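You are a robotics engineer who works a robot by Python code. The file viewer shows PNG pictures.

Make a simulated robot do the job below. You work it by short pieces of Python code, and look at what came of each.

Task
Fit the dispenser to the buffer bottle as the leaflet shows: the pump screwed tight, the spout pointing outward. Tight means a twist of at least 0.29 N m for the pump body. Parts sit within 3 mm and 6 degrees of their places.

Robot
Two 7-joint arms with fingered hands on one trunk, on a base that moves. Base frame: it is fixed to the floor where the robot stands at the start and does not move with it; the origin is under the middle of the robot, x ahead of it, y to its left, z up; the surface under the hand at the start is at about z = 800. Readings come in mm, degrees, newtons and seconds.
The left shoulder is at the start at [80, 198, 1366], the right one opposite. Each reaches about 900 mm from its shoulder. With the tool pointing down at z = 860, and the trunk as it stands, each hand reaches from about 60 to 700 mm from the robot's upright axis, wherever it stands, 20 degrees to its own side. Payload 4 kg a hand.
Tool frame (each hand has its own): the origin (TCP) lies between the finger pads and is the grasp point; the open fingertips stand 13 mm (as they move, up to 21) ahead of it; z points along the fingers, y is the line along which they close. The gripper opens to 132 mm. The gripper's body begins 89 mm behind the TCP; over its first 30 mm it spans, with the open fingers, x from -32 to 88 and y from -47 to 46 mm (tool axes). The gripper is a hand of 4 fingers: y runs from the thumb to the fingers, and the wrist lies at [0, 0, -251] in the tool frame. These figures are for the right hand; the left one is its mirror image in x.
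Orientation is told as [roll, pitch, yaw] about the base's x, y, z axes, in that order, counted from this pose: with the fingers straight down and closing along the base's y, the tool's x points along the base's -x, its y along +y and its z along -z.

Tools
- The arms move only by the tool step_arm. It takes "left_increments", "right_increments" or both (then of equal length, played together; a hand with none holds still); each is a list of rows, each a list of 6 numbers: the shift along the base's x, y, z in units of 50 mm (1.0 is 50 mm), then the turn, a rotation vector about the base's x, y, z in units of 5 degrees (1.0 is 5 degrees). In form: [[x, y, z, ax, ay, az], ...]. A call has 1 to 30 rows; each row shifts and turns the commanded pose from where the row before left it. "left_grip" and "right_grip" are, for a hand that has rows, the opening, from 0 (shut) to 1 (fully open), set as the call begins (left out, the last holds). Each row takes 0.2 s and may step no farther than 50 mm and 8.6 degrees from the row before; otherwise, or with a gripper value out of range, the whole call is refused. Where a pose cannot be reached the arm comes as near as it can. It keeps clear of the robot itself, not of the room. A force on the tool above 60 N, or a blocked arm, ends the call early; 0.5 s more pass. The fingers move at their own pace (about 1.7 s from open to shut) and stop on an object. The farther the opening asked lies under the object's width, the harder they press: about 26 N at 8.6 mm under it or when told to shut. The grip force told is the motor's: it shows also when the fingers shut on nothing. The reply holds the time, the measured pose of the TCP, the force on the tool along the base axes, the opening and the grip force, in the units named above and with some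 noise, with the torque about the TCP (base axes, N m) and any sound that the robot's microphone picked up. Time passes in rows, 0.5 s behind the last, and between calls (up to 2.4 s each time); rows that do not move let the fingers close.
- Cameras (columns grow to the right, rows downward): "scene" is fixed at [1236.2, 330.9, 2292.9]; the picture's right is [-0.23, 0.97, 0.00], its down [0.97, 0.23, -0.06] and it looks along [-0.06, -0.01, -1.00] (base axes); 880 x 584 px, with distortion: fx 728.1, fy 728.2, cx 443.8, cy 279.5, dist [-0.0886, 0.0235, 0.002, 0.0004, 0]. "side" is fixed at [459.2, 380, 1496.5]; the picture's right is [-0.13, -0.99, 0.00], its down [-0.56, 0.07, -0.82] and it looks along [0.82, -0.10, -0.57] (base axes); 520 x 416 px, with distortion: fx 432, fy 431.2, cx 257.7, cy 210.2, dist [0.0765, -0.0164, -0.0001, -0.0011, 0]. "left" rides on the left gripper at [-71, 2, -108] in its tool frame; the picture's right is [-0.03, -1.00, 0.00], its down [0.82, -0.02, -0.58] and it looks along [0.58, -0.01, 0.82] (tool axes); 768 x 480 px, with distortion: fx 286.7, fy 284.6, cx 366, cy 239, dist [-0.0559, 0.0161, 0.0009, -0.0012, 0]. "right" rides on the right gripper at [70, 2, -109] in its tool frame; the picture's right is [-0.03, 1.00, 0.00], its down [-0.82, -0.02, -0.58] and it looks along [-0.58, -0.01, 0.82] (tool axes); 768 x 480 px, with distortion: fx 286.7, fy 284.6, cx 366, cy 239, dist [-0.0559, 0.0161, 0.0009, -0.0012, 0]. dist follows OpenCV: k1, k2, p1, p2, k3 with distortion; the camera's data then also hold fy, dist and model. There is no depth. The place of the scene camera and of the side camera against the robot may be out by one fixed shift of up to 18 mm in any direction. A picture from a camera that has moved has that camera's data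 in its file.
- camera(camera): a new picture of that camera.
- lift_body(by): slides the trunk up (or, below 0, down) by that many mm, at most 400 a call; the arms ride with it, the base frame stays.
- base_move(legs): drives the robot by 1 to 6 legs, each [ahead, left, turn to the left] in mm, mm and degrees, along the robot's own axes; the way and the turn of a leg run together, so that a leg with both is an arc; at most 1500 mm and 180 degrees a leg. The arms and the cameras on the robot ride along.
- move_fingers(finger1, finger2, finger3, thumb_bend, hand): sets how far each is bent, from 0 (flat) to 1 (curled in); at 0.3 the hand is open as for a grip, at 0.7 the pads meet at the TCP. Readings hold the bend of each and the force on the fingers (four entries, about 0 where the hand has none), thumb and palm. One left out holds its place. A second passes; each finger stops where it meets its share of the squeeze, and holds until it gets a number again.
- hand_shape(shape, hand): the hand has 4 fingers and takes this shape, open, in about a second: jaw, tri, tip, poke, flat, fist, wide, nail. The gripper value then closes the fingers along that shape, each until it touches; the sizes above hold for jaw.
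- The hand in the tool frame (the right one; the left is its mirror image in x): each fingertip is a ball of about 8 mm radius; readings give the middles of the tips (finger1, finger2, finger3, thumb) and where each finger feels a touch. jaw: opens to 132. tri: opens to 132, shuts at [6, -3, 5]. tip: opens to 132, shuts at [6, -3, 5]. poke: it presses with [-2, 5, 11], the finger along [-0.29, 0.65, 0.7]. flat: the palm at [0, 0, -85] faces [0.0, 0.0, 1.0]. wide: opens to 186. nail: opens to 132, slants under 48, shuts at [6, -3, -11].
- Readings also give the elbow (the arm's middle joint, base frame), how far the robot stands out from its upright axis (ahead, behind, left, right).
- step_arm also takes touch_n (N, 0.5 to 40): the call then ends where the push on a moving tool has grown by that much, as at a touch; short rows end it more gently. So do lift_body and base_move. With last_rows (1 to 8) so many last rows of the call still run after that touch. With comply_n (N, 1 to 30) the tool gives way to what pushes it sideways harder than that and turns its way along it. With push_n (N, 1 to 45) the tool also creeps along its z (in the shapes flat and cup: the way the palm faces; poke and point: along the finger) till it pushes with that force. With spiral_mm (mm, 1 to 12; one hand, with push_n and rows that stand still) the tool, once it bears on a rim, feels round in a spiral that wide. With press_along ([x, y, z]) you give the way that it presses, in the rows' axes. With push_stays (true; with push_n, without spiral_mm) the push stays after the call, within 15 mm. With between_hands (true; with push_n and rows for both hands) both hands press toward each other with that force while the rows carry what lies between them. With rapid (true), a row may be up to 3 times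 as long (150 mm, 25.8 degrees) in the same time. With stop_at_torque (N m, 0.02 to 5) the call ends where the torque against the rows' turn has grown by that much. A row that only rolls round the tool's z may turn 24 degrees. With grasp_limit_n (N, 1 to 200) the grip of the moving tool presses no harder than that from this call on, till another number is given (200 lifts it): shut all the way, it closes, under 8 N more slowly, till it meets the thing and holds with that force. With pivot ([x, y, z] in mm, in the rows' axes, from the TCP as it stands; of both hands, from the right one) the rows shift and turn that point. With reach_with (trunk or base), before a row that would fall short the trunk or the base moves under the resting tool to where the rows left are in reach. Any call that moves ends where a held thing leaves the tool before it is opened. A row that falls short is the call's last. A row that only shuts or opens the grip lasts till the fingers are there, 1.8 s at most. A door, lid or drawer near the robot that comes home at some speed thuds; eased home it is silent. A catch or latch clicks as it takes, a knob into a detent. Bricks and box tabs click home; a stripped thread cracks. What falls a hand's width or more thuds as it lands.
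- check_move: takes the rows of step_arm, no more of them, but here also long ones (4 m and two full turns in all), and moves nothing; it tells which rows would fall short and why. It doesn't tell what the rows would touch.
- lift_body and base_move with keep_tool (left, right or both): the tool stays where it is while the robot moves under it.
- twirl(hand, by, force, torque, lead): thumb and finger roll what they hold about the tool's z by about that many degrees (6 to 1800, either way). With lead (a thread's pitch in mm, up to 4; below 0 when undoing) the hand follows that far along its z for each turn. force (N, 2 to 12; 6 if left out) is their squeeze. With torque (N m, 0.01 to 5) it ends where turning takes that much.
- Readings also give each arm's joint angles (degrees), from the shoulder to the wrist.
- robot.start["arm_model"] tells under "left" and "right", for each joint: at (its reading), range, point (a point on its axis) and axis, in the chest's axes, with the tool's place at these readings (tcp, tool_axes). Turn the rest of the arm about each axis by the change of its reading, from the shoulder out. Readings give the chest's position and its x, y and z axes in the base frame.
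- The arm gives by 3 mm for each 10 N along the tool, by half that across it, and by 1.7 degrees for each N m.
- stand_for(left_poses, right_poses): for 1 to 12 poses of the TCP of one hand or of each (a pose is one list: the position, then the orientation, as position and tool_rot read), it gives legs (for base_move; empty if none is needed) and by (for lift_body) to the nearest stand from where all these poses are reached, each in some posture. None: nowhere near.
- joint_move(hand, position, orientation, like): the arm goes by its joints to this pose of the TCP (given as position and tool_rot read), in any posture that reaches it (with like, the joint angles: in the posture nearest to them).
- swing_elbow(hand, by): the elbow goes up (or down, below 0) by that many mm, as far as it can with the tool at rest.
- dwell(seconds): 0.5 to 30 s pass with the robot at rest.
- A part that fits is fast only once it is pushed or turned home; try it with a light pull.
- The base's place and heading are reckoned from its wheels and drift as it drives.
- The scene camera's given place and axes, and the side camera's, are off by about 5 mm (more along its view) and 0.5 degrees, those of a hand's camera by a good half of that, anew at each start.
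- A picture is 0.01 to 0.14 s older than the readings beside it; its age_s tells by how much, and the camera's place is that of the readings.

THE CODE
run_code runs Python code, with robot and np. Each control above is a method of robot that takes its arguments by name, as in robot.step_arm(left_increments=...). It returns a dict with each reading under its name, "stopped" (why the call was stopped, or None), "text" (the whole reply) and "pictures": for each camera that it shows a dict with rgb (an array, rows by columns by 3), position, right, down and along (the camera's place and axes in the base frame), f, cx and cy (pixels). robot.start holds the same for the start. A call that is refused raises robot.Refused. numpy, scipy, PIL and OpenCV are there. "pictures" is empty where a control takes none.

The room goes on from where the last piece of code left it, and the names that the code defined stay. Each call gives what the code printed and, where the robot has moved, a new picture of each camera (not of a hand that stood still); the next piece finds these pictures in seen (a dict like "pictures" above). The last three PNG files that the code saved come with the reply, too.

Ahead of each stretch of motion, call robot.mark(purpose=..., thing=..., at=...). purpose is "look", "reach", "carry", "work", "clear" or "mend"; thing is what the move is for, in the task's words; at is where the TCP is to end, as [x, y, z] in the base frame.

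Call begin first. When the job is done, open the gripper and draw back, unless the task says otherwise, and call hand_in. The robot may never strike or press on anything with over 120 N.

Request:
begin()

```text
The code runs in /workdir/runs/start0.
clock: 0.0
left_position: [578.7, 233.0, 986.4]
left_tool_rot: [0.0, 0.0, 0.0]
left_contact_force: [-0.1, 0.8, 0.4]
left_ft_torque: [0.0, 0.01, -0.05]
left_finger_gap: 132.0
left_gripper_force: 0.1
left_shape: jaw
left_bend: [0.3, 0.3, 0.3, 0.3]
left_finger forces: [0.0, 0.0, 0.0, 0.1, 0.0, 0.1]
left_fingertips: [[-17.8, 73.7, 5.1], [18.4, 74.1, 4.7], [18.4, -74.4, 4.3], [-18.0, -73.5, 5.6]]
left_joint angles: [4.0, 15.8, 41.2, 58.1, 64.9, -153.6, 150.9]
left_elbow: [287.0, 211.9, 1141.8]
right_position: [363.8, -139.0, 982.0]
right_tool_rot: [0.0, 0.0, -0.1]
right_contact_force: [0.7, 0.1, -0.1]
right_ft_torque: [0.0, -0.04, 0.02]
right_finger_gap: 132.0
right_gripper_force: 0.1
right_shape: jaw
right_bend: [0.3, 0.3, 0.3, 0.3]
right_finger forces: [0.0, 0.0, 0.0, 0.0, 0.1, 0.0]
right_fingertips: [[17.3, 73.9, 4.6], [-17.6, 74.2, 4.9], [-18.2, -74.2, 5.3], [17.2, -73.9, 4.3]]
right_joint angles: [-11.9, -46.3, 78.9, 84.6, 109.3, 160.1, 31.3]
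right_elbow: [78.9, -196.8, 1127.2]
trunk travel left (down, up): [-775.0, 65.0]
robot x, y, heading: [0.6, 2.2, 0.2]
stands out: [674.0, 275.0, 316.0, 286.0]
chest position: [3.2, -0.9, 1365.4]
chest axes: [[1.0, 0.0, -0.002], [0.0, 1.0, -0.0002], [0.002, 0.0002, 1.0]]
at 0 s; pictures: scene, right, left, side
```

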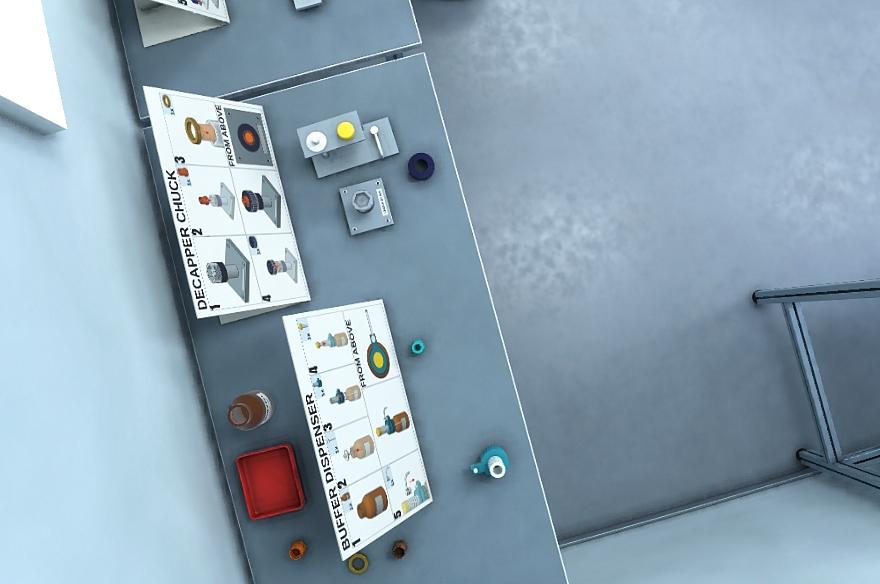

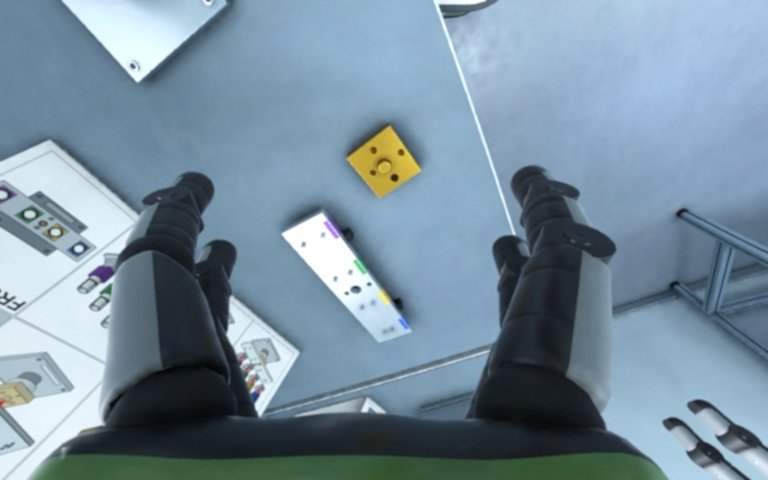

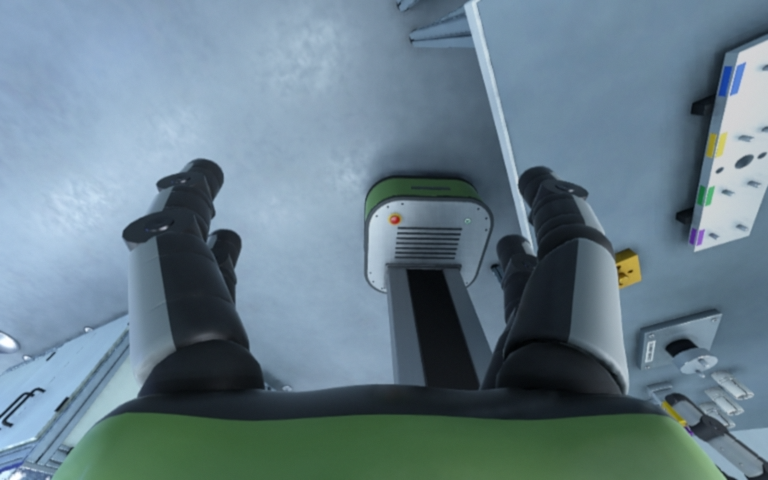

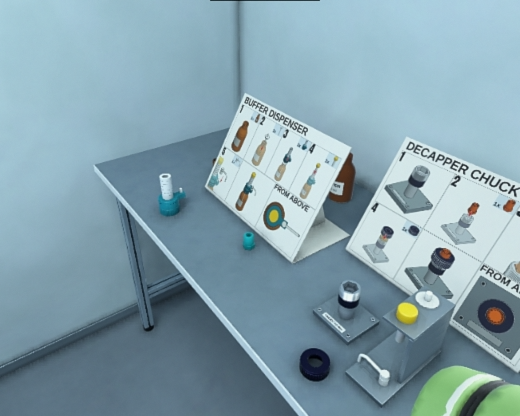

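```python
import cv2, os
from PIL import Image
print(robot.start.keys())
P=robot.start['pictures']
for k,v in P.items():
    print(k,{a:(b if a!='rgb' else b.shape) for a,b in v.items()})
def crop(img,box,s,name,rot=0):
    x0,y0,x1,y1=box
    im=Image.fromarray(img[y0:y1,x0:x1].astype(np.uint8)).resize((int((x1-x0)*s),int((y1-y0)*s)),Image.LANCZOS)
    if rot: im=im.rotate(rot,expand=True,resample=Image.BICUBIC)
    im.save(name)
crop(P['scene']['rgb'],(270,285,450,584),5,'a.png',rot=-90)
crop(P['side']['rgb'],(140,80,380,280),5,'b.png')
crop(P['scene']['rgb'],(200,300,560,584),3.5,'c.png')
print(robot.start['arm_model'])
```

```text
dict_keys(['stopped', 'text', 'clock', 'left_position', 'left_tool_rot', 'left_contact_force', 'left_ft_torque', 'left_finger_gap', 'left_gripper_force', 'left_shape', 'left_bend', 'left_finger forces', 'left_fingertips', 'left_joint angles', 'left_elbow', 'right_position', 'right_tool_rot', 'right_contact_force', 'right_ft_torque', 'right_finger_gap', 'right_gripper_force', 'right_shape', 'right_bend', 'right_finger forces', 'right_fingertips', 'right_joint angles', 'right_elbow', 'trunk travel left (down, up)', 'robot x, y, heading', 'stands out', 'chest position', 'chest axes', 'pictures', 'arm_model'])
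scene {'position': array([1236.2,  330.9, 2292.9]), 'right': array([-0.2266,  0.974 ,  0.    ]), 'down': array([ 0.9724,  0.2262, -0.057 ]), 'along': array([-0.0555, -0.0129, -0.9984]), 'f': 728.1, 'cx': 443.8, 'cy': 279.5, 'fy': 728.2, 'dist': array([-0.0886,  0.0235,  0.002 ,  0.0004,  0.    ]), 'model': 'radial', 'age_s': 0.093, 'rgb': (584, 880, 3)}
right {'position': array([ 293.2, -135.5, 1089.7]), 'right': array([2.600e-02, 9.997e-01, 7.000e-04]), 'down': array([ 0.8171, -0.0216,  0.576 ]), 'along': array([ 0.5758, -0.0145, -0.8175]), 'f': 286.7, 'cx': 366.0, 'cy': 239.0, 'fy': 284.6, 'dist': array([-0.0559,  0.0161,  0.0009, -0.0012,  0.    ]), 'model': 'radial', 'age_s': 0.069, 'rgb': (480, 768, 3)}
left {'position': array([ 650.7,  233.3, 1094.7]), 'right': array([ 2.460e-02, -9.997e-01, -8.000e-04]), 'down': array([-0.8161, -0.0206,  0.5775]), 'along': array([-0.5773, -0.0136, -0.8164]), 'f': 286.7, 'cx': 366.0, 'cy': 239.0, 'fy': 284.6, 'dist': array([-0.0559,  0.0161,  0.0009, -0.0012,  0.    ]), 'model': 'radial', 'age_s': 0.074, 'rgb': (480, 768, 3)}
side {'position': array([ 459.2,  380. , 1496.5]), 'right': array([-0.1272, -0.9919,  0.    ]), 'down': array([-0.5642,  0.0724, -0.8225]), 'along': array([ 0.8158, -0.1047, -0.5688]), 'f': 432.0, 'cx': 257.7, 'cy': 210.2, 'fy': 431.2, 'dist': array([ 0.0765, -0.0164, -0.0001, -0.0011,  0.    ]), 'model': 'radial', 'age_s': 0.095, 'rgb': (416, 520, 3)}
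{'left': {'at': [3.98, 15.8, 41.18, 58.06, 64.86, -153.62, 150.89], 'range': [[-107.0, 107.0], [-66.0, 124.0], [-26.0, 95.0], [2.0, 147.0], [-164.0, 164.0], [-164.0, 164.0], [-172.0, 172.0]], 'point': [[77.1, 197.3, 100.4], [77.3, 197.3, 0.3], [123.2, 200.5, -161.2], [283.4, 211.6, -222.2], [386.9, 218.8, -213.3], [574.2, 231.9, -125.1], [574.5, 231.9, -195.1]], 'axis': [[-0.002, -0.0002, 1.0], [0.0694, -0.9976, 0.0], [0.0694, -0.9976, 0.0], [0.0694, -0.9976, 0.0], [-0.903, -0.0628, -0.4251], [-0.7585, -0.4215, 0.497], [-0.0038, -0.0008, 1.0]], 'slides': [False, False, False, False, False, False, False], 'tcp': [575.2, 232.1, -376.4], 'tool_axes': [[-1.0, 0.0003, -0.0038], [0.0003, 1.0, 0.0008], [0.0038, 0.0008, -1.0]]}, 'right': {'at': [-11.93, -46.32, 78.88, 84.59, 109.35, 160.08, 31.29], 'range': [[-107.0, 107.0], [-66.0, 124.0], [-26.0, 95.0], [2.0, 147.0], [-164.0, 164.0], [-164.0, 164.0], [-172.0, 172.0]], 'point': [[77.1, -197.8, 100.3], [77.3, -197.8, 0.3], [-41.3, -222.9, -116.0], [77.1, -197.9, -237.9], [178.1, -176.5, -225.2], [358.6, -138.4, -130.2], [358.8, -138.3, -200.2]], 'axis': [[0.002, 0.0002, -1.0], [0.2067, -0.9784, 0.0002], [0.2067, -0.9784, 0.0002], [0.2067, -0.9784, 0.0002], [0.8698, 0.1839, 0.4579], [0.7418, 0.4498, -0.4974], [0.0035, 0.0005, -1.0]], 'slides': [False, False, False, False, False, False, False], 'tcp': [359.5, -138.2, -381.5], 'tool_axes': [[-1.0, 0.0002, -0.0035], [0.0002, 1.0, 0.0005], [0.0035, 0.0005, -1.0]]}}
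at 0 s; pictures: a.png, b.png, c.png
```

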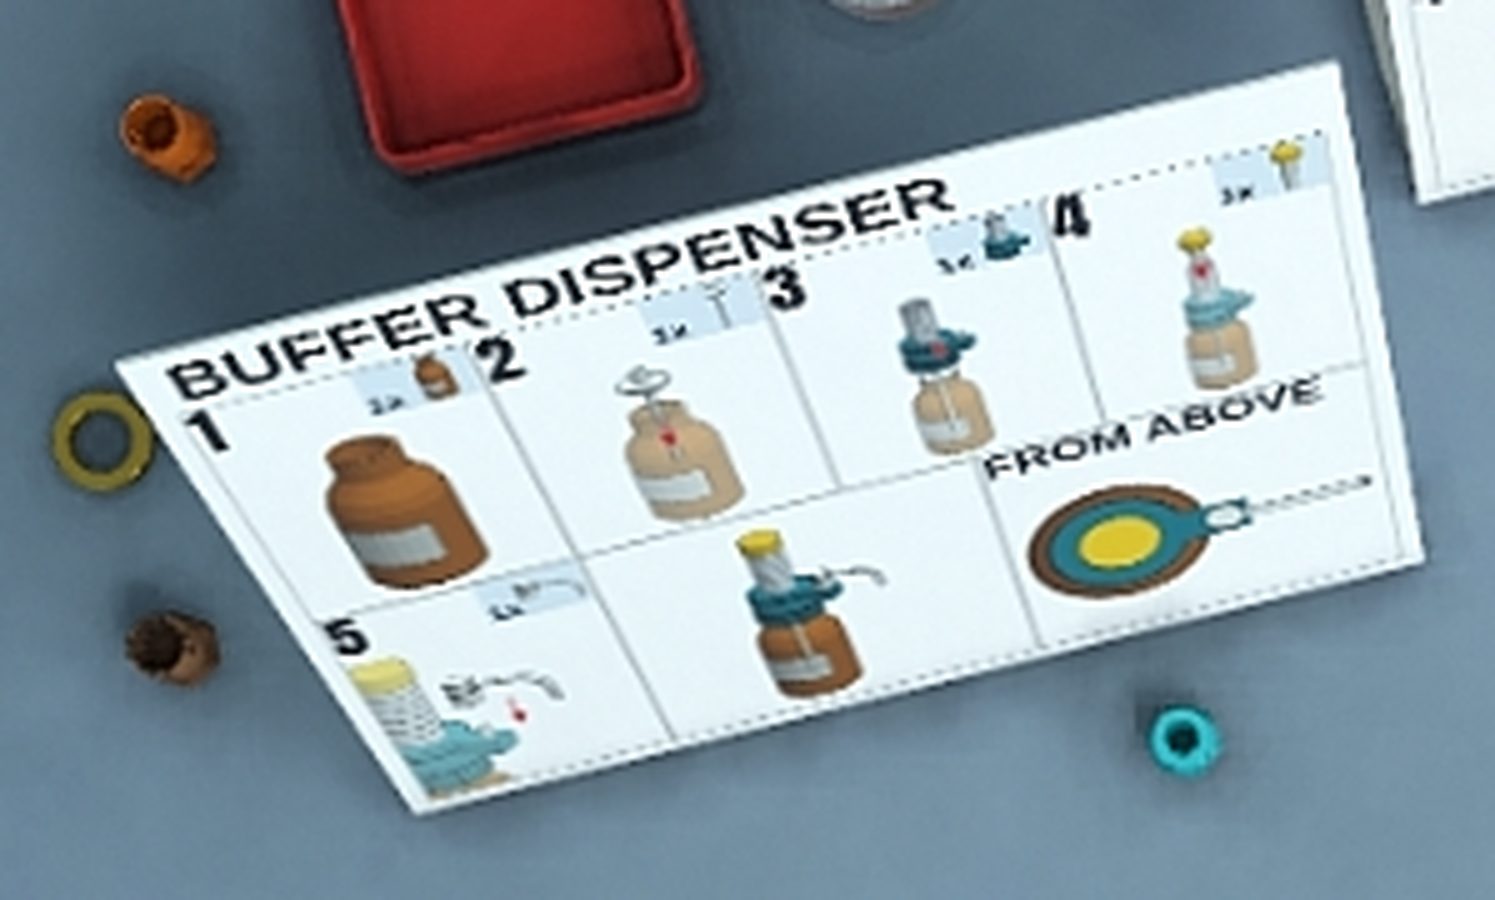

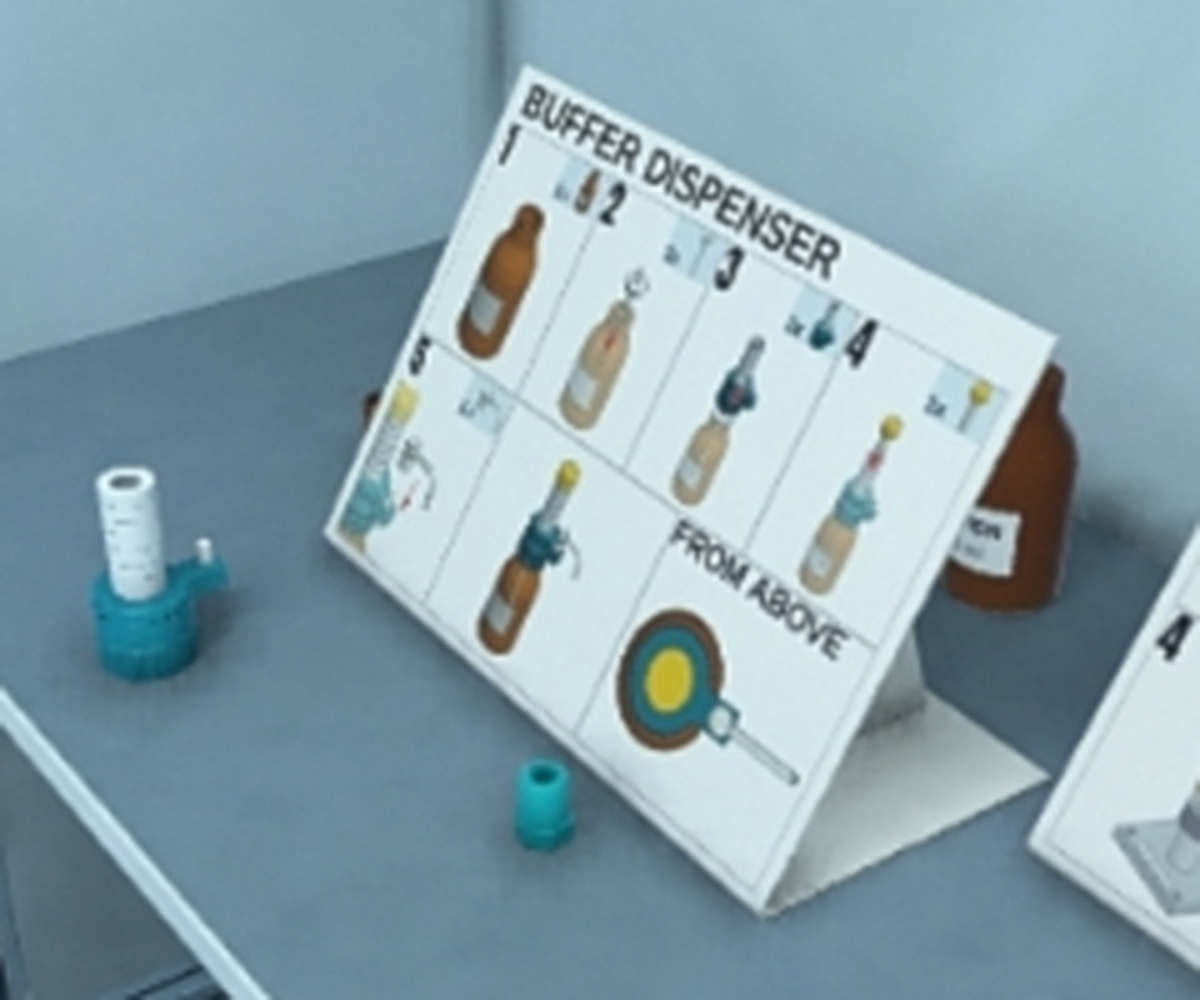

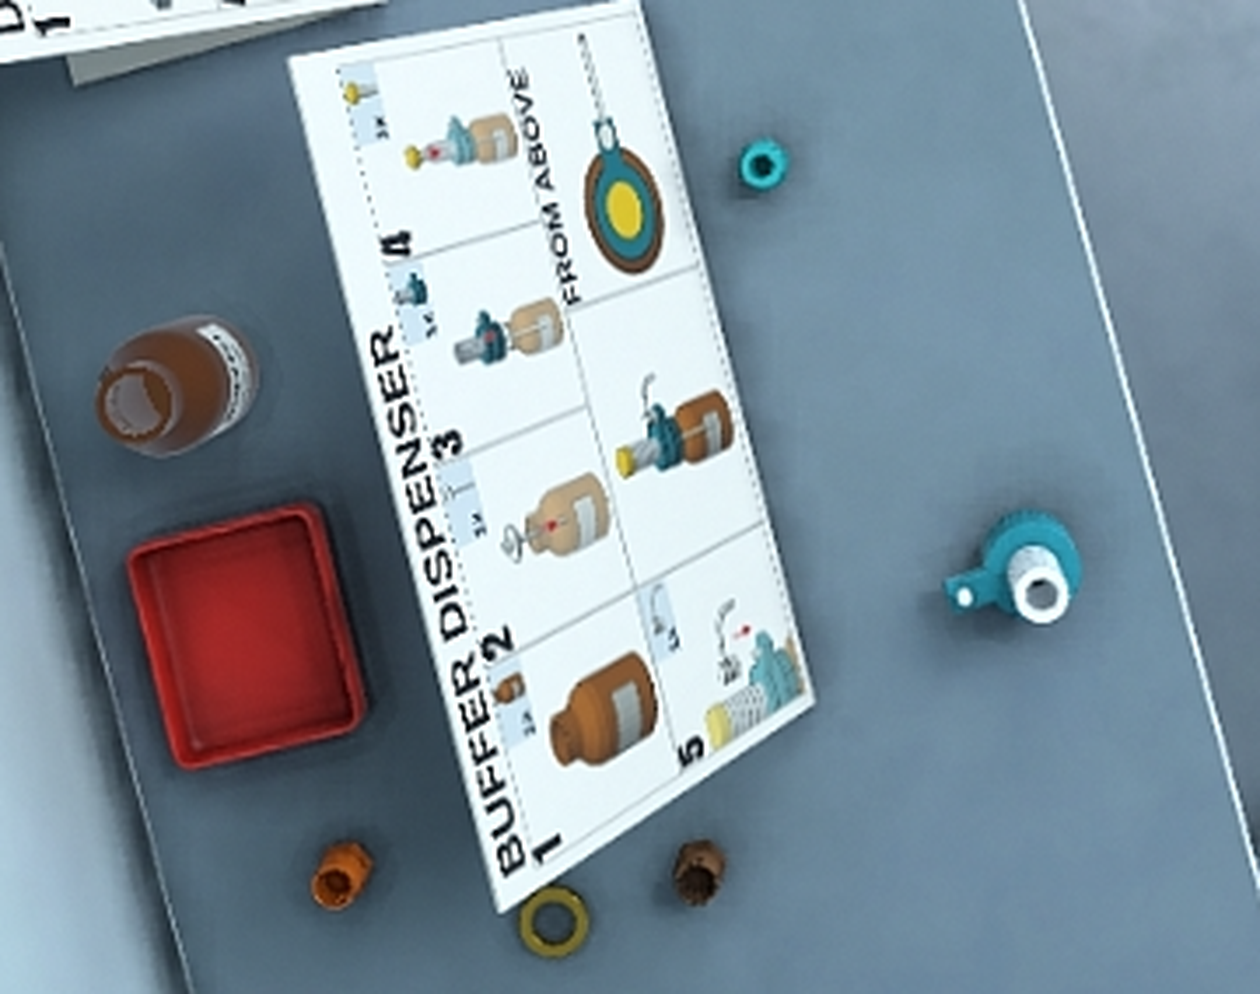

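```python
def K(c): return np.array([[c['f'],0,c['cx']],[0,c.get('fy',c['f']),c['cy']],[0,0,1.]])
def Rm(c): return np.array([c['right'],c['down'],c['along']],float)
def ray(c,u,v):
    p=cv2.undistortPointsIter(np.array([[[u,v]]],float),K(c),np.array(c['dist'],float),None,None,(3,100,1e-10))[0,0]
    d=Rm(c).T@np.array([p[0],p[1],1.]); return np.array(c['position'],float),d/np.linalg.norm(d)
def onz(c,u,v,z):
    o,d=ray(c,u,v); return o+d*(z-o[2])/d[2]
def proj(c,X):
    X=np.atleast_2d(np.array(X,float)); q=(X-c['position'])@Rm(c).T
    p,_=cv2.projectPoints(q.reshape(-1,1,3),np.zeros(3),np.zeros(3),K(c),np.array(c['dist'],float)); return p.reshape(-1,2).squeeze()
def tri(*obs):
    A=np.zeros((3,3));b=np.zeros(3);rs=[]
    for c,u,v in obs:
        o,d=ray(c,u,v);M=np.eye(3)-np.outer(d,d);A+=M;b+=M@o;rs.append((o,M))
    X=np.linalg.solve(A,b); return X,[round(float(np.linalg.norm(M@(X-o))),1) for o,M in rs]
np.set_printoptions(precision=1,suppress=True,linewidth=160)
def avg(cam,n=8):
    ps=[robot.camera(camera=cam)['pictures'][cam] for i in range(n)]
    c=dict(ps[-1]); c['rgb']=np.mean([p['rgb'].astype(float) for p in ps],0).clip(0,255).astype(np.uint8); return c
SC=avg('scene');SD=avg('side')
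from PIL import ImageDraw
def gcrop(c,box,s,name,step=10,pts=None):
    img=c['rgb'] if isinstance(c,dict) else c
    x0,y0,x1,y1=box
    im=Image.fromarray(img[y0:y1,x0:x1].astype(np.uint8)).resize((int((x1-x0)*s),int((y1-y0)*s)),Image.BICUBIC)
    d=ImageDraw.Draw(im)
    for x in range((x0//step+1)*step,x1,step):
        X=(x-x0+.5)*s; d.line([(X,0),(X,8)],fill=(255,0,0)); d.text((X+2,8),str(x),fill=(255,255,0))
    for y in range((y0//step+1)*step,y1,step):
        Y=(y-y0+.5)*s; d.line([(0,Y),(8,Y)],fill=(255,0,0)); d.text((10,Y-5),str(y),fill=(255,255,0))
    if pts is not None:
        for p in np.atleast_2d(pts):
            X=(p[0]-x0+.5)*s;Y=(p[1]-y0+.5)*s; d.ellipse([X-1.5,Y-1.5,X+1.5,Y+1.5],fill=(255,0,0))
    im.save(name)
gcrop(SC,(285,100,445,245),7,'a.png')
gcrop(SD,(290,270,470,416),7,'b.png')
gcrop(SC,(215,380,285,440),14,'c.png')
for n,(u,v) in dict(edge1=(425,53),edge2=(568,583),back1=(144,128),back2=(254,583),pump=(494,460),bottle=(255,409),rackfoot=(398,152),teal=(418,347),ring=(421,166)).items():
    print(n,onz(SC,u,v,800))
```

```text
edge1 [695.3 164.3 800. ]
edge2 [1698.4  698.1  800. ]
back1 [ 983.3 -380.8  800. ]
back2 [1845.7   74.1  800. ]
pump [1488.1  494.3  800. ]
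bottle [1499.5   -5.2  800. ]
rackfoot [915.7 158.4 800. ]
teal [1299.7  291.5  800. ]
ring [933.8 211.9 800. ]
at 0 s; pictures: a.png, b.png, c.png
```

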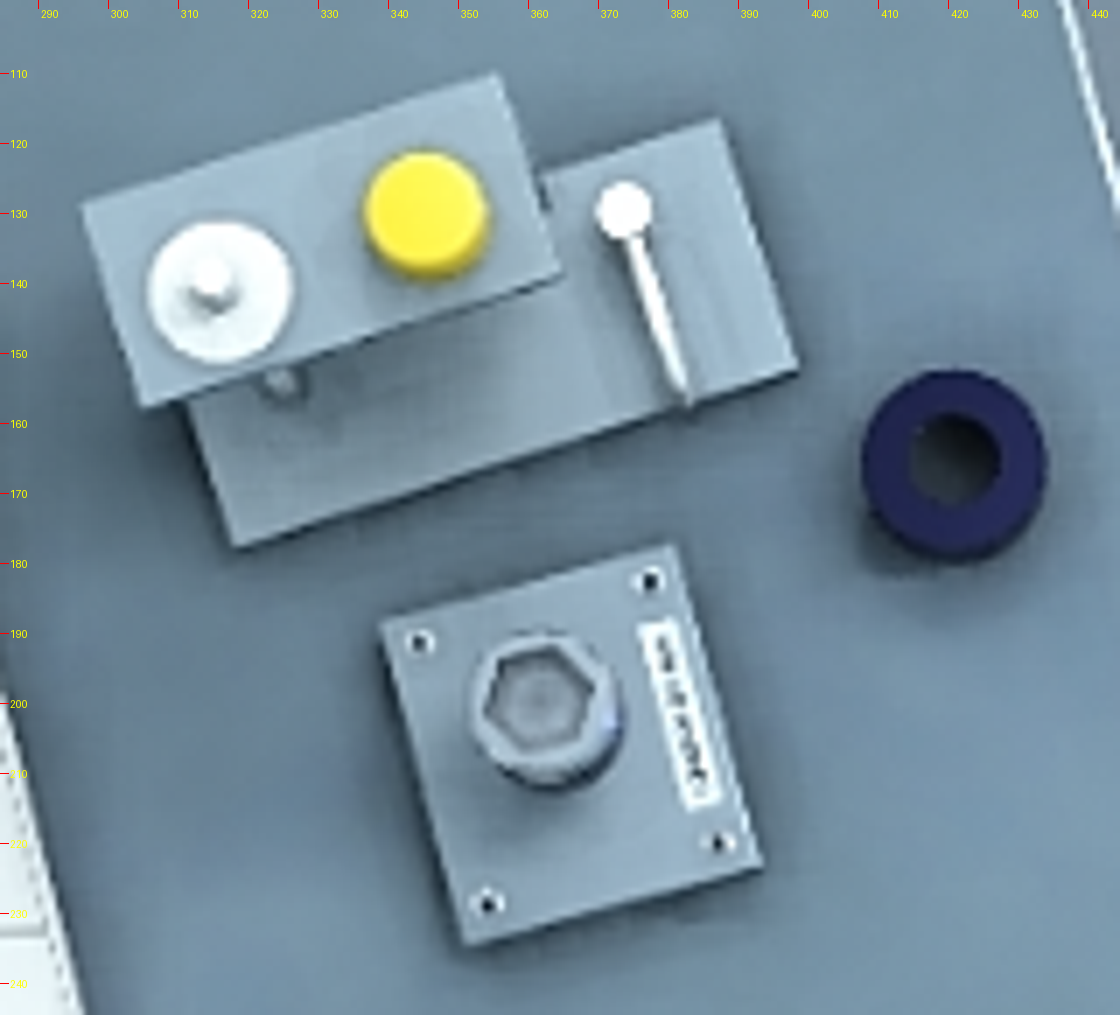

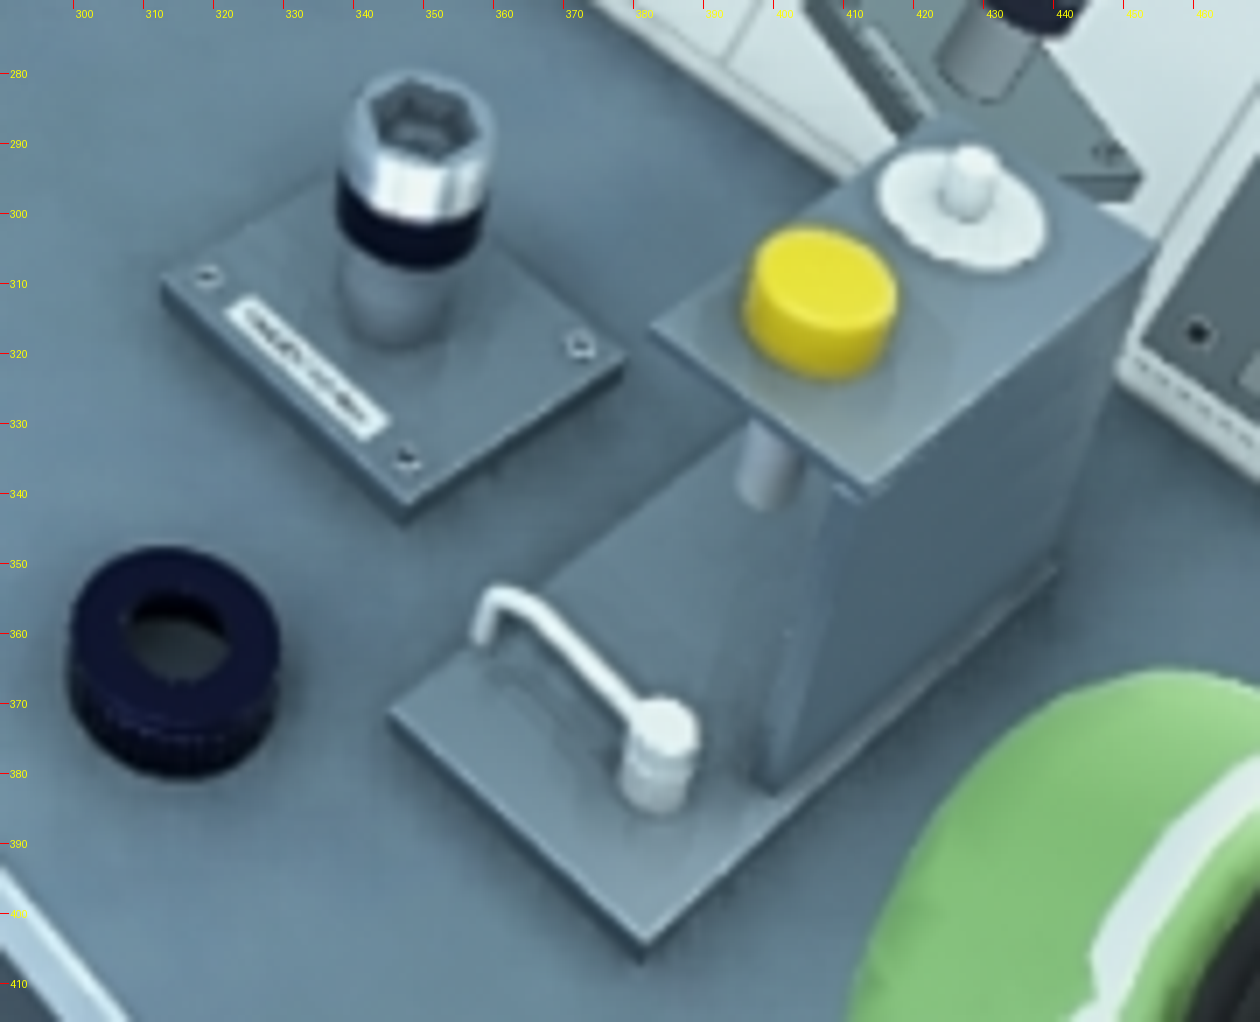

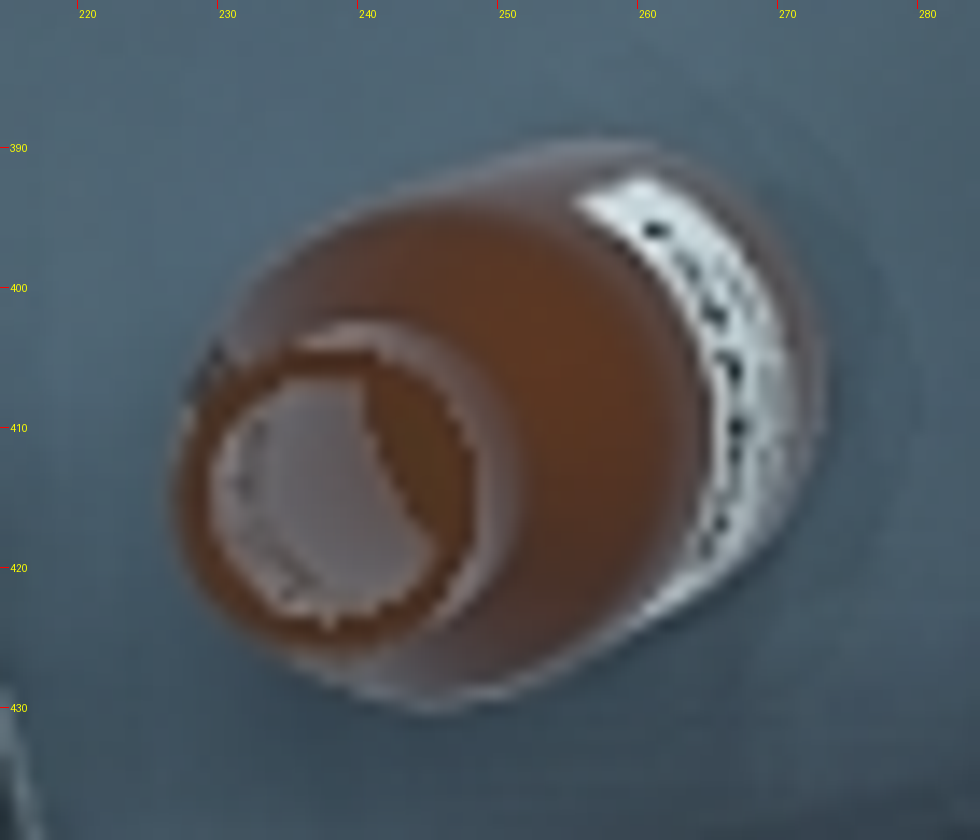

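```python
def px(box,s,X,Y): return (box[0]+X/s-.5, box[1]+Y/s-.5)
bs=(285,100); bd=(290,270)
pairs=dict(
 rackfoot_front_a=((798,367),(388,711)),
 rackfoot_front_b=((720,119),(642,942)),
 racktop_a=((562,273),(651,327)),
 racktop_b=((497,73),(869,485)),
 racktop_c=((81,205),(1158,243)),
 yellow_top=((425,210),(825,277)),
 tube_top=((211,279),(972,162)),
 disc=((220,291),(962,208)),
 spout_top=((623,209),(664,728)),
 spout_tip=((690,402),(479,642)),
 chuck=((540,697),(421,121)),
 chuckplate=((762,863),(162,281)),
 chuckplate2=((675,545),(407,504)),
 ring=((954,458),(174,640)),
)
for n,(a,b) in pairs.items():
    print(n,*tri((SC,*px(bs,7,*a)),(SD,*px(bd,7,*b))))
gcrop(SC,(455,430,525,495),14,'a.png')
gcrop(SD,(140,160,210,230),14,'b.png')
gcrop(SD,(300,130,380,215),12,'c.png')
```

```text
rackfoot_front_a [917.8 161.6 809.9] [1.1, 1.1]
rackfoot_front_b [850.  121.  810.8] [0.4, 0.4]
racktop_a [932.4 106.  929.6] [0.5, 0.5]
racktop_b [881.9  74.9 929.9] [0.0, 0.0]
racktop_c [943.4 -26.8 930.6] [0.7, 0.7]
yellow_top [927.6  68.5 947.4] [0.2, 0.2]
tube_top [959.1  17.1 947.8] [0.6, 0.6]
disc [958.5  16.5 932.2] [0.5, 0.5]
spout_top [888.9 103.6 834.7] [1.0, 1.0]
spout_tip [935.  132.3 809.8] [0.5, 0.5]
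chuck [1042.3  123.   892.2] [1.4, 1.4]
chuckplate [1064.2  185.9  812.5] [1.1, 1.1]
chuckplate2 [978.1 138.4 812. ] [0.6, 0.6]
ring [936.4 213.9 821.9] [1.2, 1.2]
at 0 s; pictures: a.png, b.png, c.png
```

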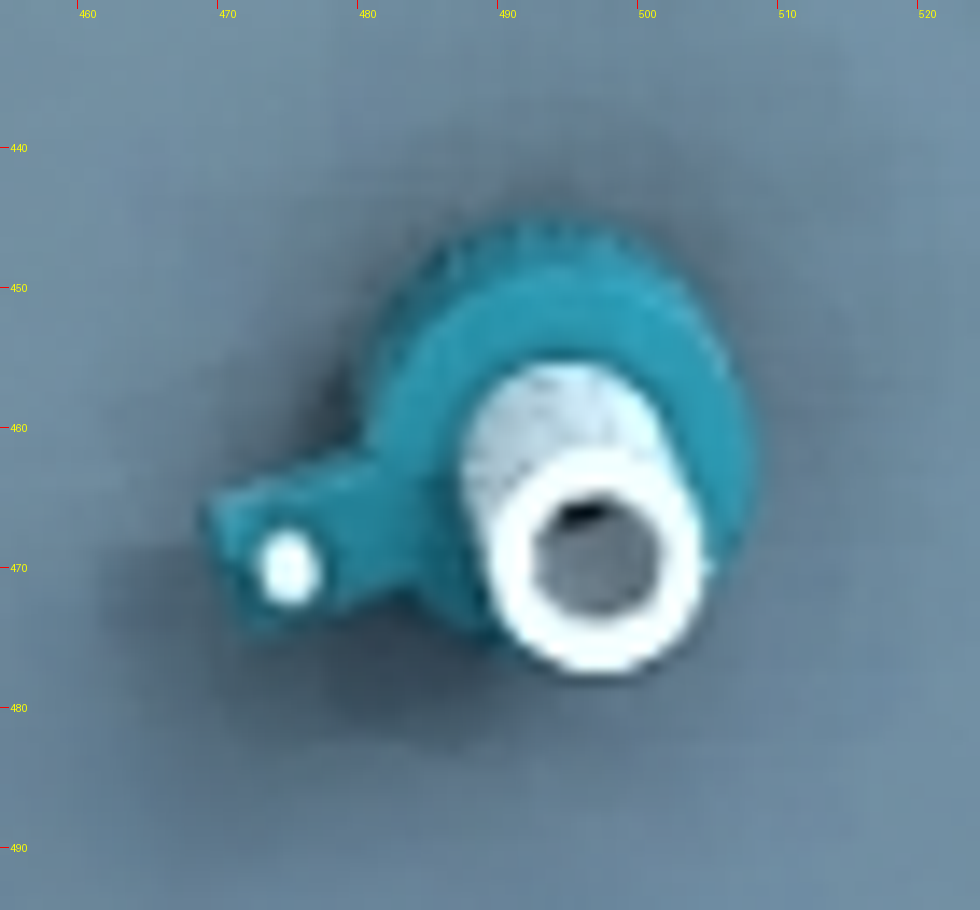

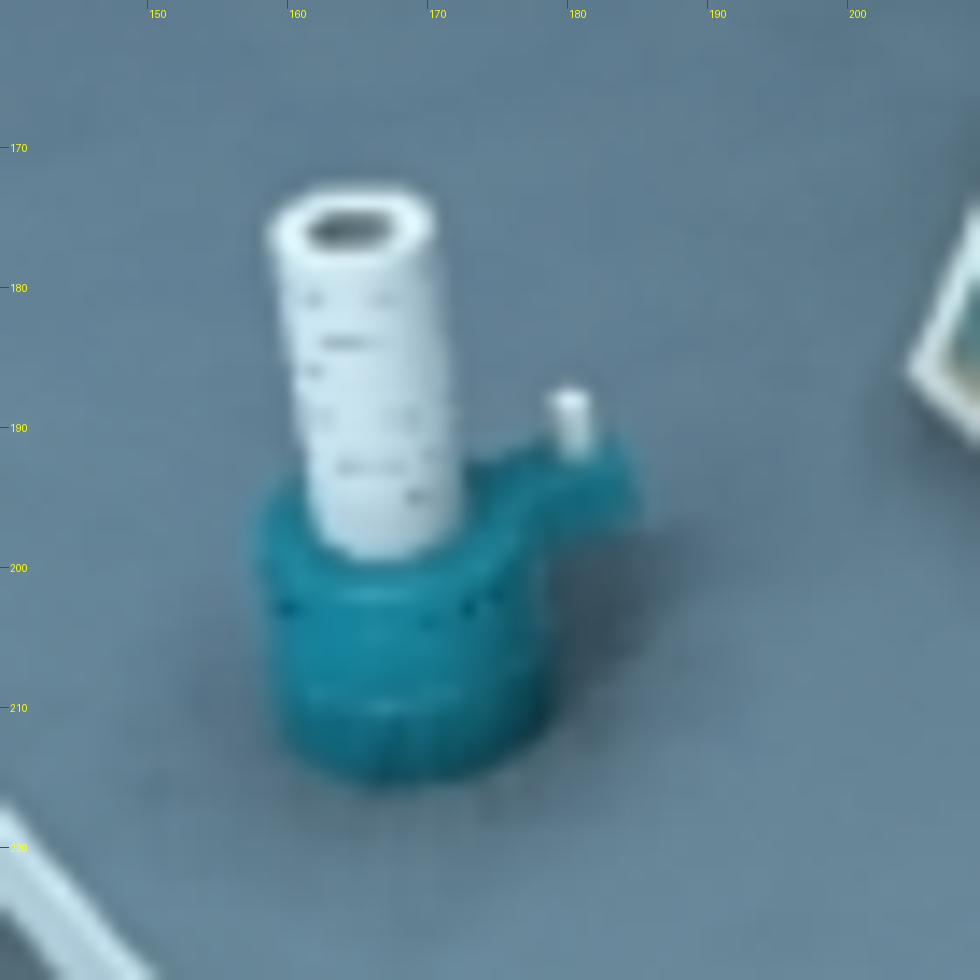

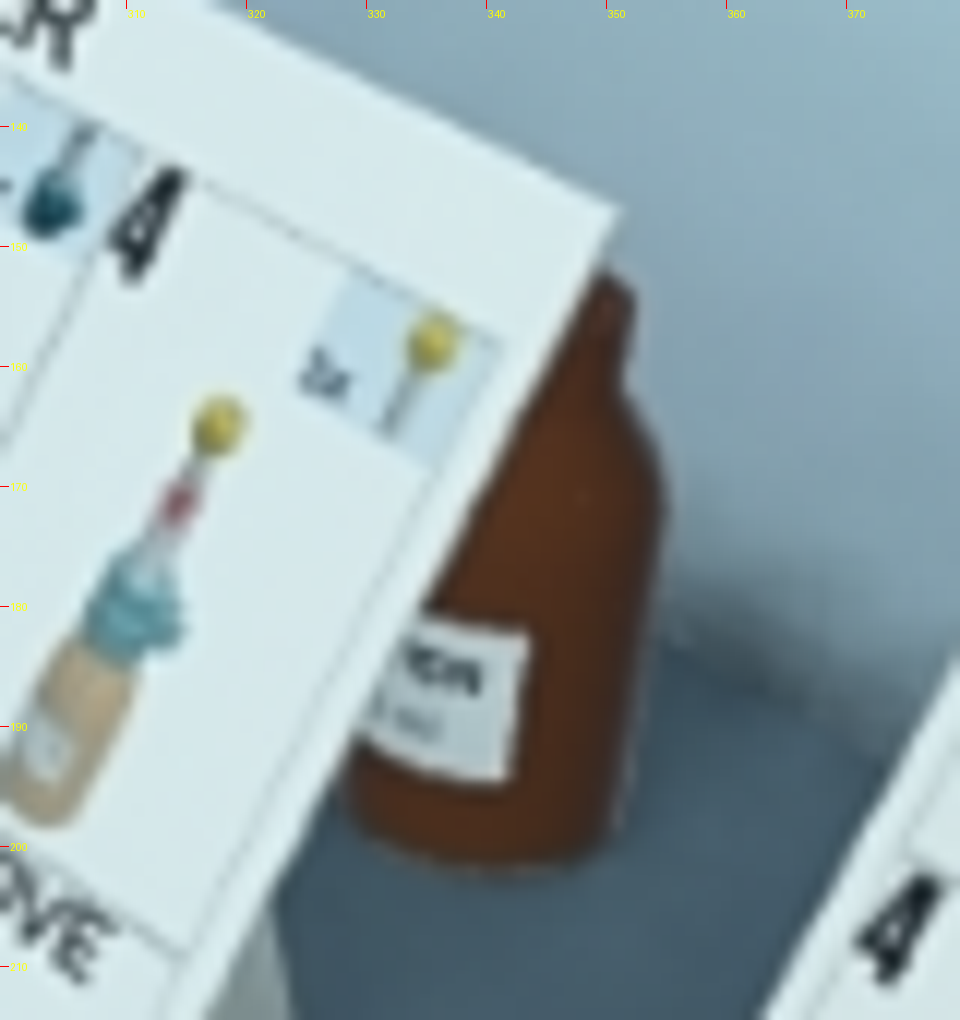

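```python
ang=np.radians(28.0); ea=np.array([np.cos(ang),np.sin(ang),0]); en=np.array([np.sin(ang),-np.cos(ang),0]); O=np.array([695.3,164.3,0])
def T(X): X=np.array(X,float); return np.array([(X-O)@ea,(X-O)@en,X[2]])
def W(a,n,z): return O+a*ea+n*en+np.array([0,0,z])
def show(n,*obs):
    X,r=tri(*obs); print(n,X,r,'table',T(X)); return X
show('pumptop',(SC,*px((455,430),14,597,557)),(SD,*px((140,160),14,351,229)))
show('pegtop',(SC,*px((455,430),14,289,572)),(SD,*px((140,160),14,570,399)))
show('leaf_top_near',(SC,282.5,316.5),(SD,351,146.8))
show('leaf_top_far',(SC,342.8,560.5),(SD,245.2,92.8))
show('leaf_bot_near',(SC,382.4,299.6),(SD,292.6,262.5))
show('leaf_bot_far',(SC,432.6,501),(SD,204.5,186))
show('teal',(SC,418.0,346.8),(SD,248.5,234.2))
show('dec_top_far',(SC,197.5,318),(SD,407,137))
show('dec_bot_far',(SC,310,300),(SD,345.5,248.5))
for n,(a,b) in pairs.items():
    print(n,T(tri((SC,*px(bs,7,*a)),(SD,*px(bd,7,*b)))[0]))
for n,(u,v) in dict(edge1=(425,53),edge2=(568,583),back1=(144,128),back2=(254,583),pump=(494,460),bottle=(255,407),tray1=(290,444),tray2=(304,505),tray3=(241,457),brown=(401,546),yring=(358,563),orange=(300,548)).items():
    print(n,T(onz(SC,u,v,800)))
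# bottle
nk=px((215,380),14,330,500)
for z in (920,930,940,950,960,970): 
    X=onz(SC,*nk,z); print(z,X,T(X),proj(SD,X))
print(onz(SC,*px((215,380),14,570,390),800))
print('robot',T([0,0,0]))
```

```text
pumptop [1484.2  494.8  914.8] [3.4, 3.4] table [851.7  78.5 914.8]
pegtop [1505.6  459.7  861.1] [3.4, 3.4] table [854.2 119.6 861.1]
leaf_top_near [1290.8   65.2 1068.4] [1.1, 1.1] table [ 479.3  367.1 1068.4]
leaf_top_far [1664.1  259.1 1067.5] [2.1, 2.1] table [ 899.9  371.1 1067.5]
leaf_bot_near [1222.   198.3  804.9] [0.4, 0.4] table [481.  217.2 804.9]
leaf_bot_far [1595.3  394.2  808.2] [3.1, 3.1] table [902.6 219.5 808.2]
teal [1297.7  293.9  841.8] [1.3, 1.3] table [592.7 168.4 841.8]
dec_top_far [1326.7  -77.4 1065.8] [0.7, 0.7] table [ 444.   509.9 1065.8]
dec_bot_far [1256.9   55.6  804.8] [1.7, 1.7] table [444.9 359.6 804.8]
rackfoot_front_a [195.1 106.8 809.9]
rackfoot_front_b [116.3 110.9 810.8]
racktop_a [182.  162.8 929.6]
racktop_b [122.8 166.6 929.9]
racktop_c [129.3 285.2 930.6]
yellow_top [160.2 193.7 947.4]
tube_top [163.8 253.8 947.8]
disc [163.  254.  932.2]
spout_top [142.4 144.5 834.7]
spout_tip [196.6 140.8 809.8]
chuck [287.  199.3 892.2]
chuckplate [335.9 154.1 812.5]
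chuckplate2 [237.5 155.6 812. ]
ring [236.2  69.4 821.9]
edge1 [ -0.   0. 800.]
edge2 [1136.3   -0.4  800. ]
back1 [ -1.7 616.5 800. ]
back2 [973.4 619.7 800. ]
pump [855.   80.8 800. ]
bottle [626.6 526.2 800. ]
tray1 [717.6 475.1 800. ]
tray2 [844.7 478.8 800. ]
tray3 [718.  579.9 800. ]
brown [974.9 308.5 800. ]
yring [986.3 402.2 800. ]
orange [927.3 509.2 800. ]
920 [1497.3   -6.9  920. ] [627.7 527.7 920. ] [347.5 160.5]
930 [1495.4   -4.4  930. ] [627.2 524.6 930. ] [347.3 157.7]
940 [1493.5   -2.   940. ] [626.7 521.5 940. ] [347.  154.8]
950 [1491.6    0.5  950. ] [626.1 518.5 950. ] [346.8 152. ]
960 [1489.7    2.9  960. ] [625.6 515.4 960. ] [346.6 149. ]
970 [1487.8    5.4  970. ] [625.1 512.3 970. ] [346.4 146.1]
[1496.2   -5.5  800. ]
robot [-691.  -181.4    0. ]
at 0 s; pictures: none, as the robot has not moved
```

```python
from scipy.spatial.transform import Rotation as Ro, Slerp
from scipy.optimize import least_squares
AM=robot.start['arm_model']
R0=np.diag([-1.,1,-1])
def fk(side,q,full=False):
    m=AM[side];R=np.eye(3);t=np.zeros(3);pts=[];axs=[]
    for i in range(7):
        p=np.array(m['point'][i]);a=np.array(m['axis'][i]);a=a/np.linalg.norm(a)
        pts.append(R@p+t);axs.append(R@a)
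        Ri=Ro.from_rotvec(a*np.radians(q[i]-m['at'][i])).as_matrix()
        t=R@(p-Ri@p)+t;R=R@Ri
    P=R@np.array(m['tcp'])+t;Rt=R@np.array(m['tool_axes']).T
    return (P,Rt,np.array(pts),np.array(axs)) if full else (P,Rt)
def ik(side,P,Rt,q0,w=0.02,marg=3):
    rg=np.array(AM[side]['range']);lo=rg[:,0]+marg;hi=rg[:,1]-marg
    q0=np.clip(q0,lo+.01,hi-.01)
    def f(q):
        p,R=fk(side,q);return np.r_[p-P,Ro.from_matrix(R@Rt.T).as_rotvec()*300,w*(q-q0)]
    r=least_squares(f,q0,bounds=(lo,hi),max_nfev=60);e=f(r.x)
    return r.x,np.linalg.norm(e[:3]),np.degrees(np.linalg.norm(e[3:6])/300)
def Rz(d): return Ro.from_euler('z',d,degrees=True).as_matrix()
def Ry(d): return Ro.from_euler('y',d,degrees=True).as_matrix()
def Rx(d): return Ro.from_euler('x',d,degrees=True).as_matrix()
L=P['left']
for n,(u,v) in dict(fl=(368,185),fr=(475,182),bl=(368,285),br=(478,288),right=(494,230),left=(363,230),colL=(388,266),colR=(458,266),front=(420,177)).items():
    print(n,[onz(L,u,v,z) for z in (200,280)])
print([onz(L,u,v,800) for u,v in ((478,3),(505,110),(530,240))],[T(onz(L,u,v,800)) for u,v in ((478,3),(505,110),(530,240))])
print([T(onz(P['right'],u,v,800)) for u,v in ((437,5),(512,232),(480,349),(275,409))])
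print('foot',T(onz(SD,349.5,235,802)),T(onz(SD,325,219,802)),T(onz(SD,323,205,850)))
print('leg',T(onz(SD,148,330,0)), 'floor wall',T(onz(SC,565,545,0)),T(onz(SC,815,472,0)),'other',T(onz(SC,757,297,0)),T(onz(SC,802,457,0)))
gcrop(L,(340,0,600,400),3,'a.png',step=20)
gcrop(SD,(0,0,520,416),2.5,'b.png',step=20)
```

```text
fl [array([243.2, 217.2, 200. ]), array([279.6, 218.6, 280. ])]
fr [array([ 265.2, -144.3,  200. ]), array([ 299.6, -110.5,  280. ])]
bl [array([-226.9,  203.7,  200. ]), array([-148.5,  206.3,  280. ])]
br [array([-235.4, -281.4,  200. ]), array([-156.2, -235.4,  280. ])]
right [array([  72.4, -264.6,  200. ]), array([ 124.1, -220.1,  280. ])]
left [array([ 59.3, 230.6, 200. ]), array([112.1, 230.9, 280. ])]
colL [array([-116.3,  124.8,  200. ]), array([-47.7, 134.5, 280. ])]
colR [array([-109.7, -164.6,  200. ]), array([ -41.7, -129. ,  280. ])]
front [array([277.1,  45. , 200. ]), array([310.5,  61.8, 280. ])]
[array([681.7, 142.9, 800. ]), array([600.3,  97.1, 800. ]), array([446.2,  17.5, 800. ])] [array([-22. ,  12.5, 800. ]), array([-115.4,   14.7,  800. ]), array([-288.9,   12.6,  800. ])]
[array([-491.1,   12.8,  800. ]), array([-238.6,   14.1,  800. ]), array([-15.4, 119.6, 800. ]), array([-13.9, 579.2, 800. ])]
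foot [481.4 408.5 802. ] [570.9 405.2 802. ] [574.7 395.8 850. ]
leg [1189.4   37.9    0. ] floor wall [1329.7  -79.3    0. ] [1326.7 -913.2    0. ] other [ 740.4 -881.     0. ] [1269.  -884.5    0. ]
at 0 s; pictures: a.png, b.png
```

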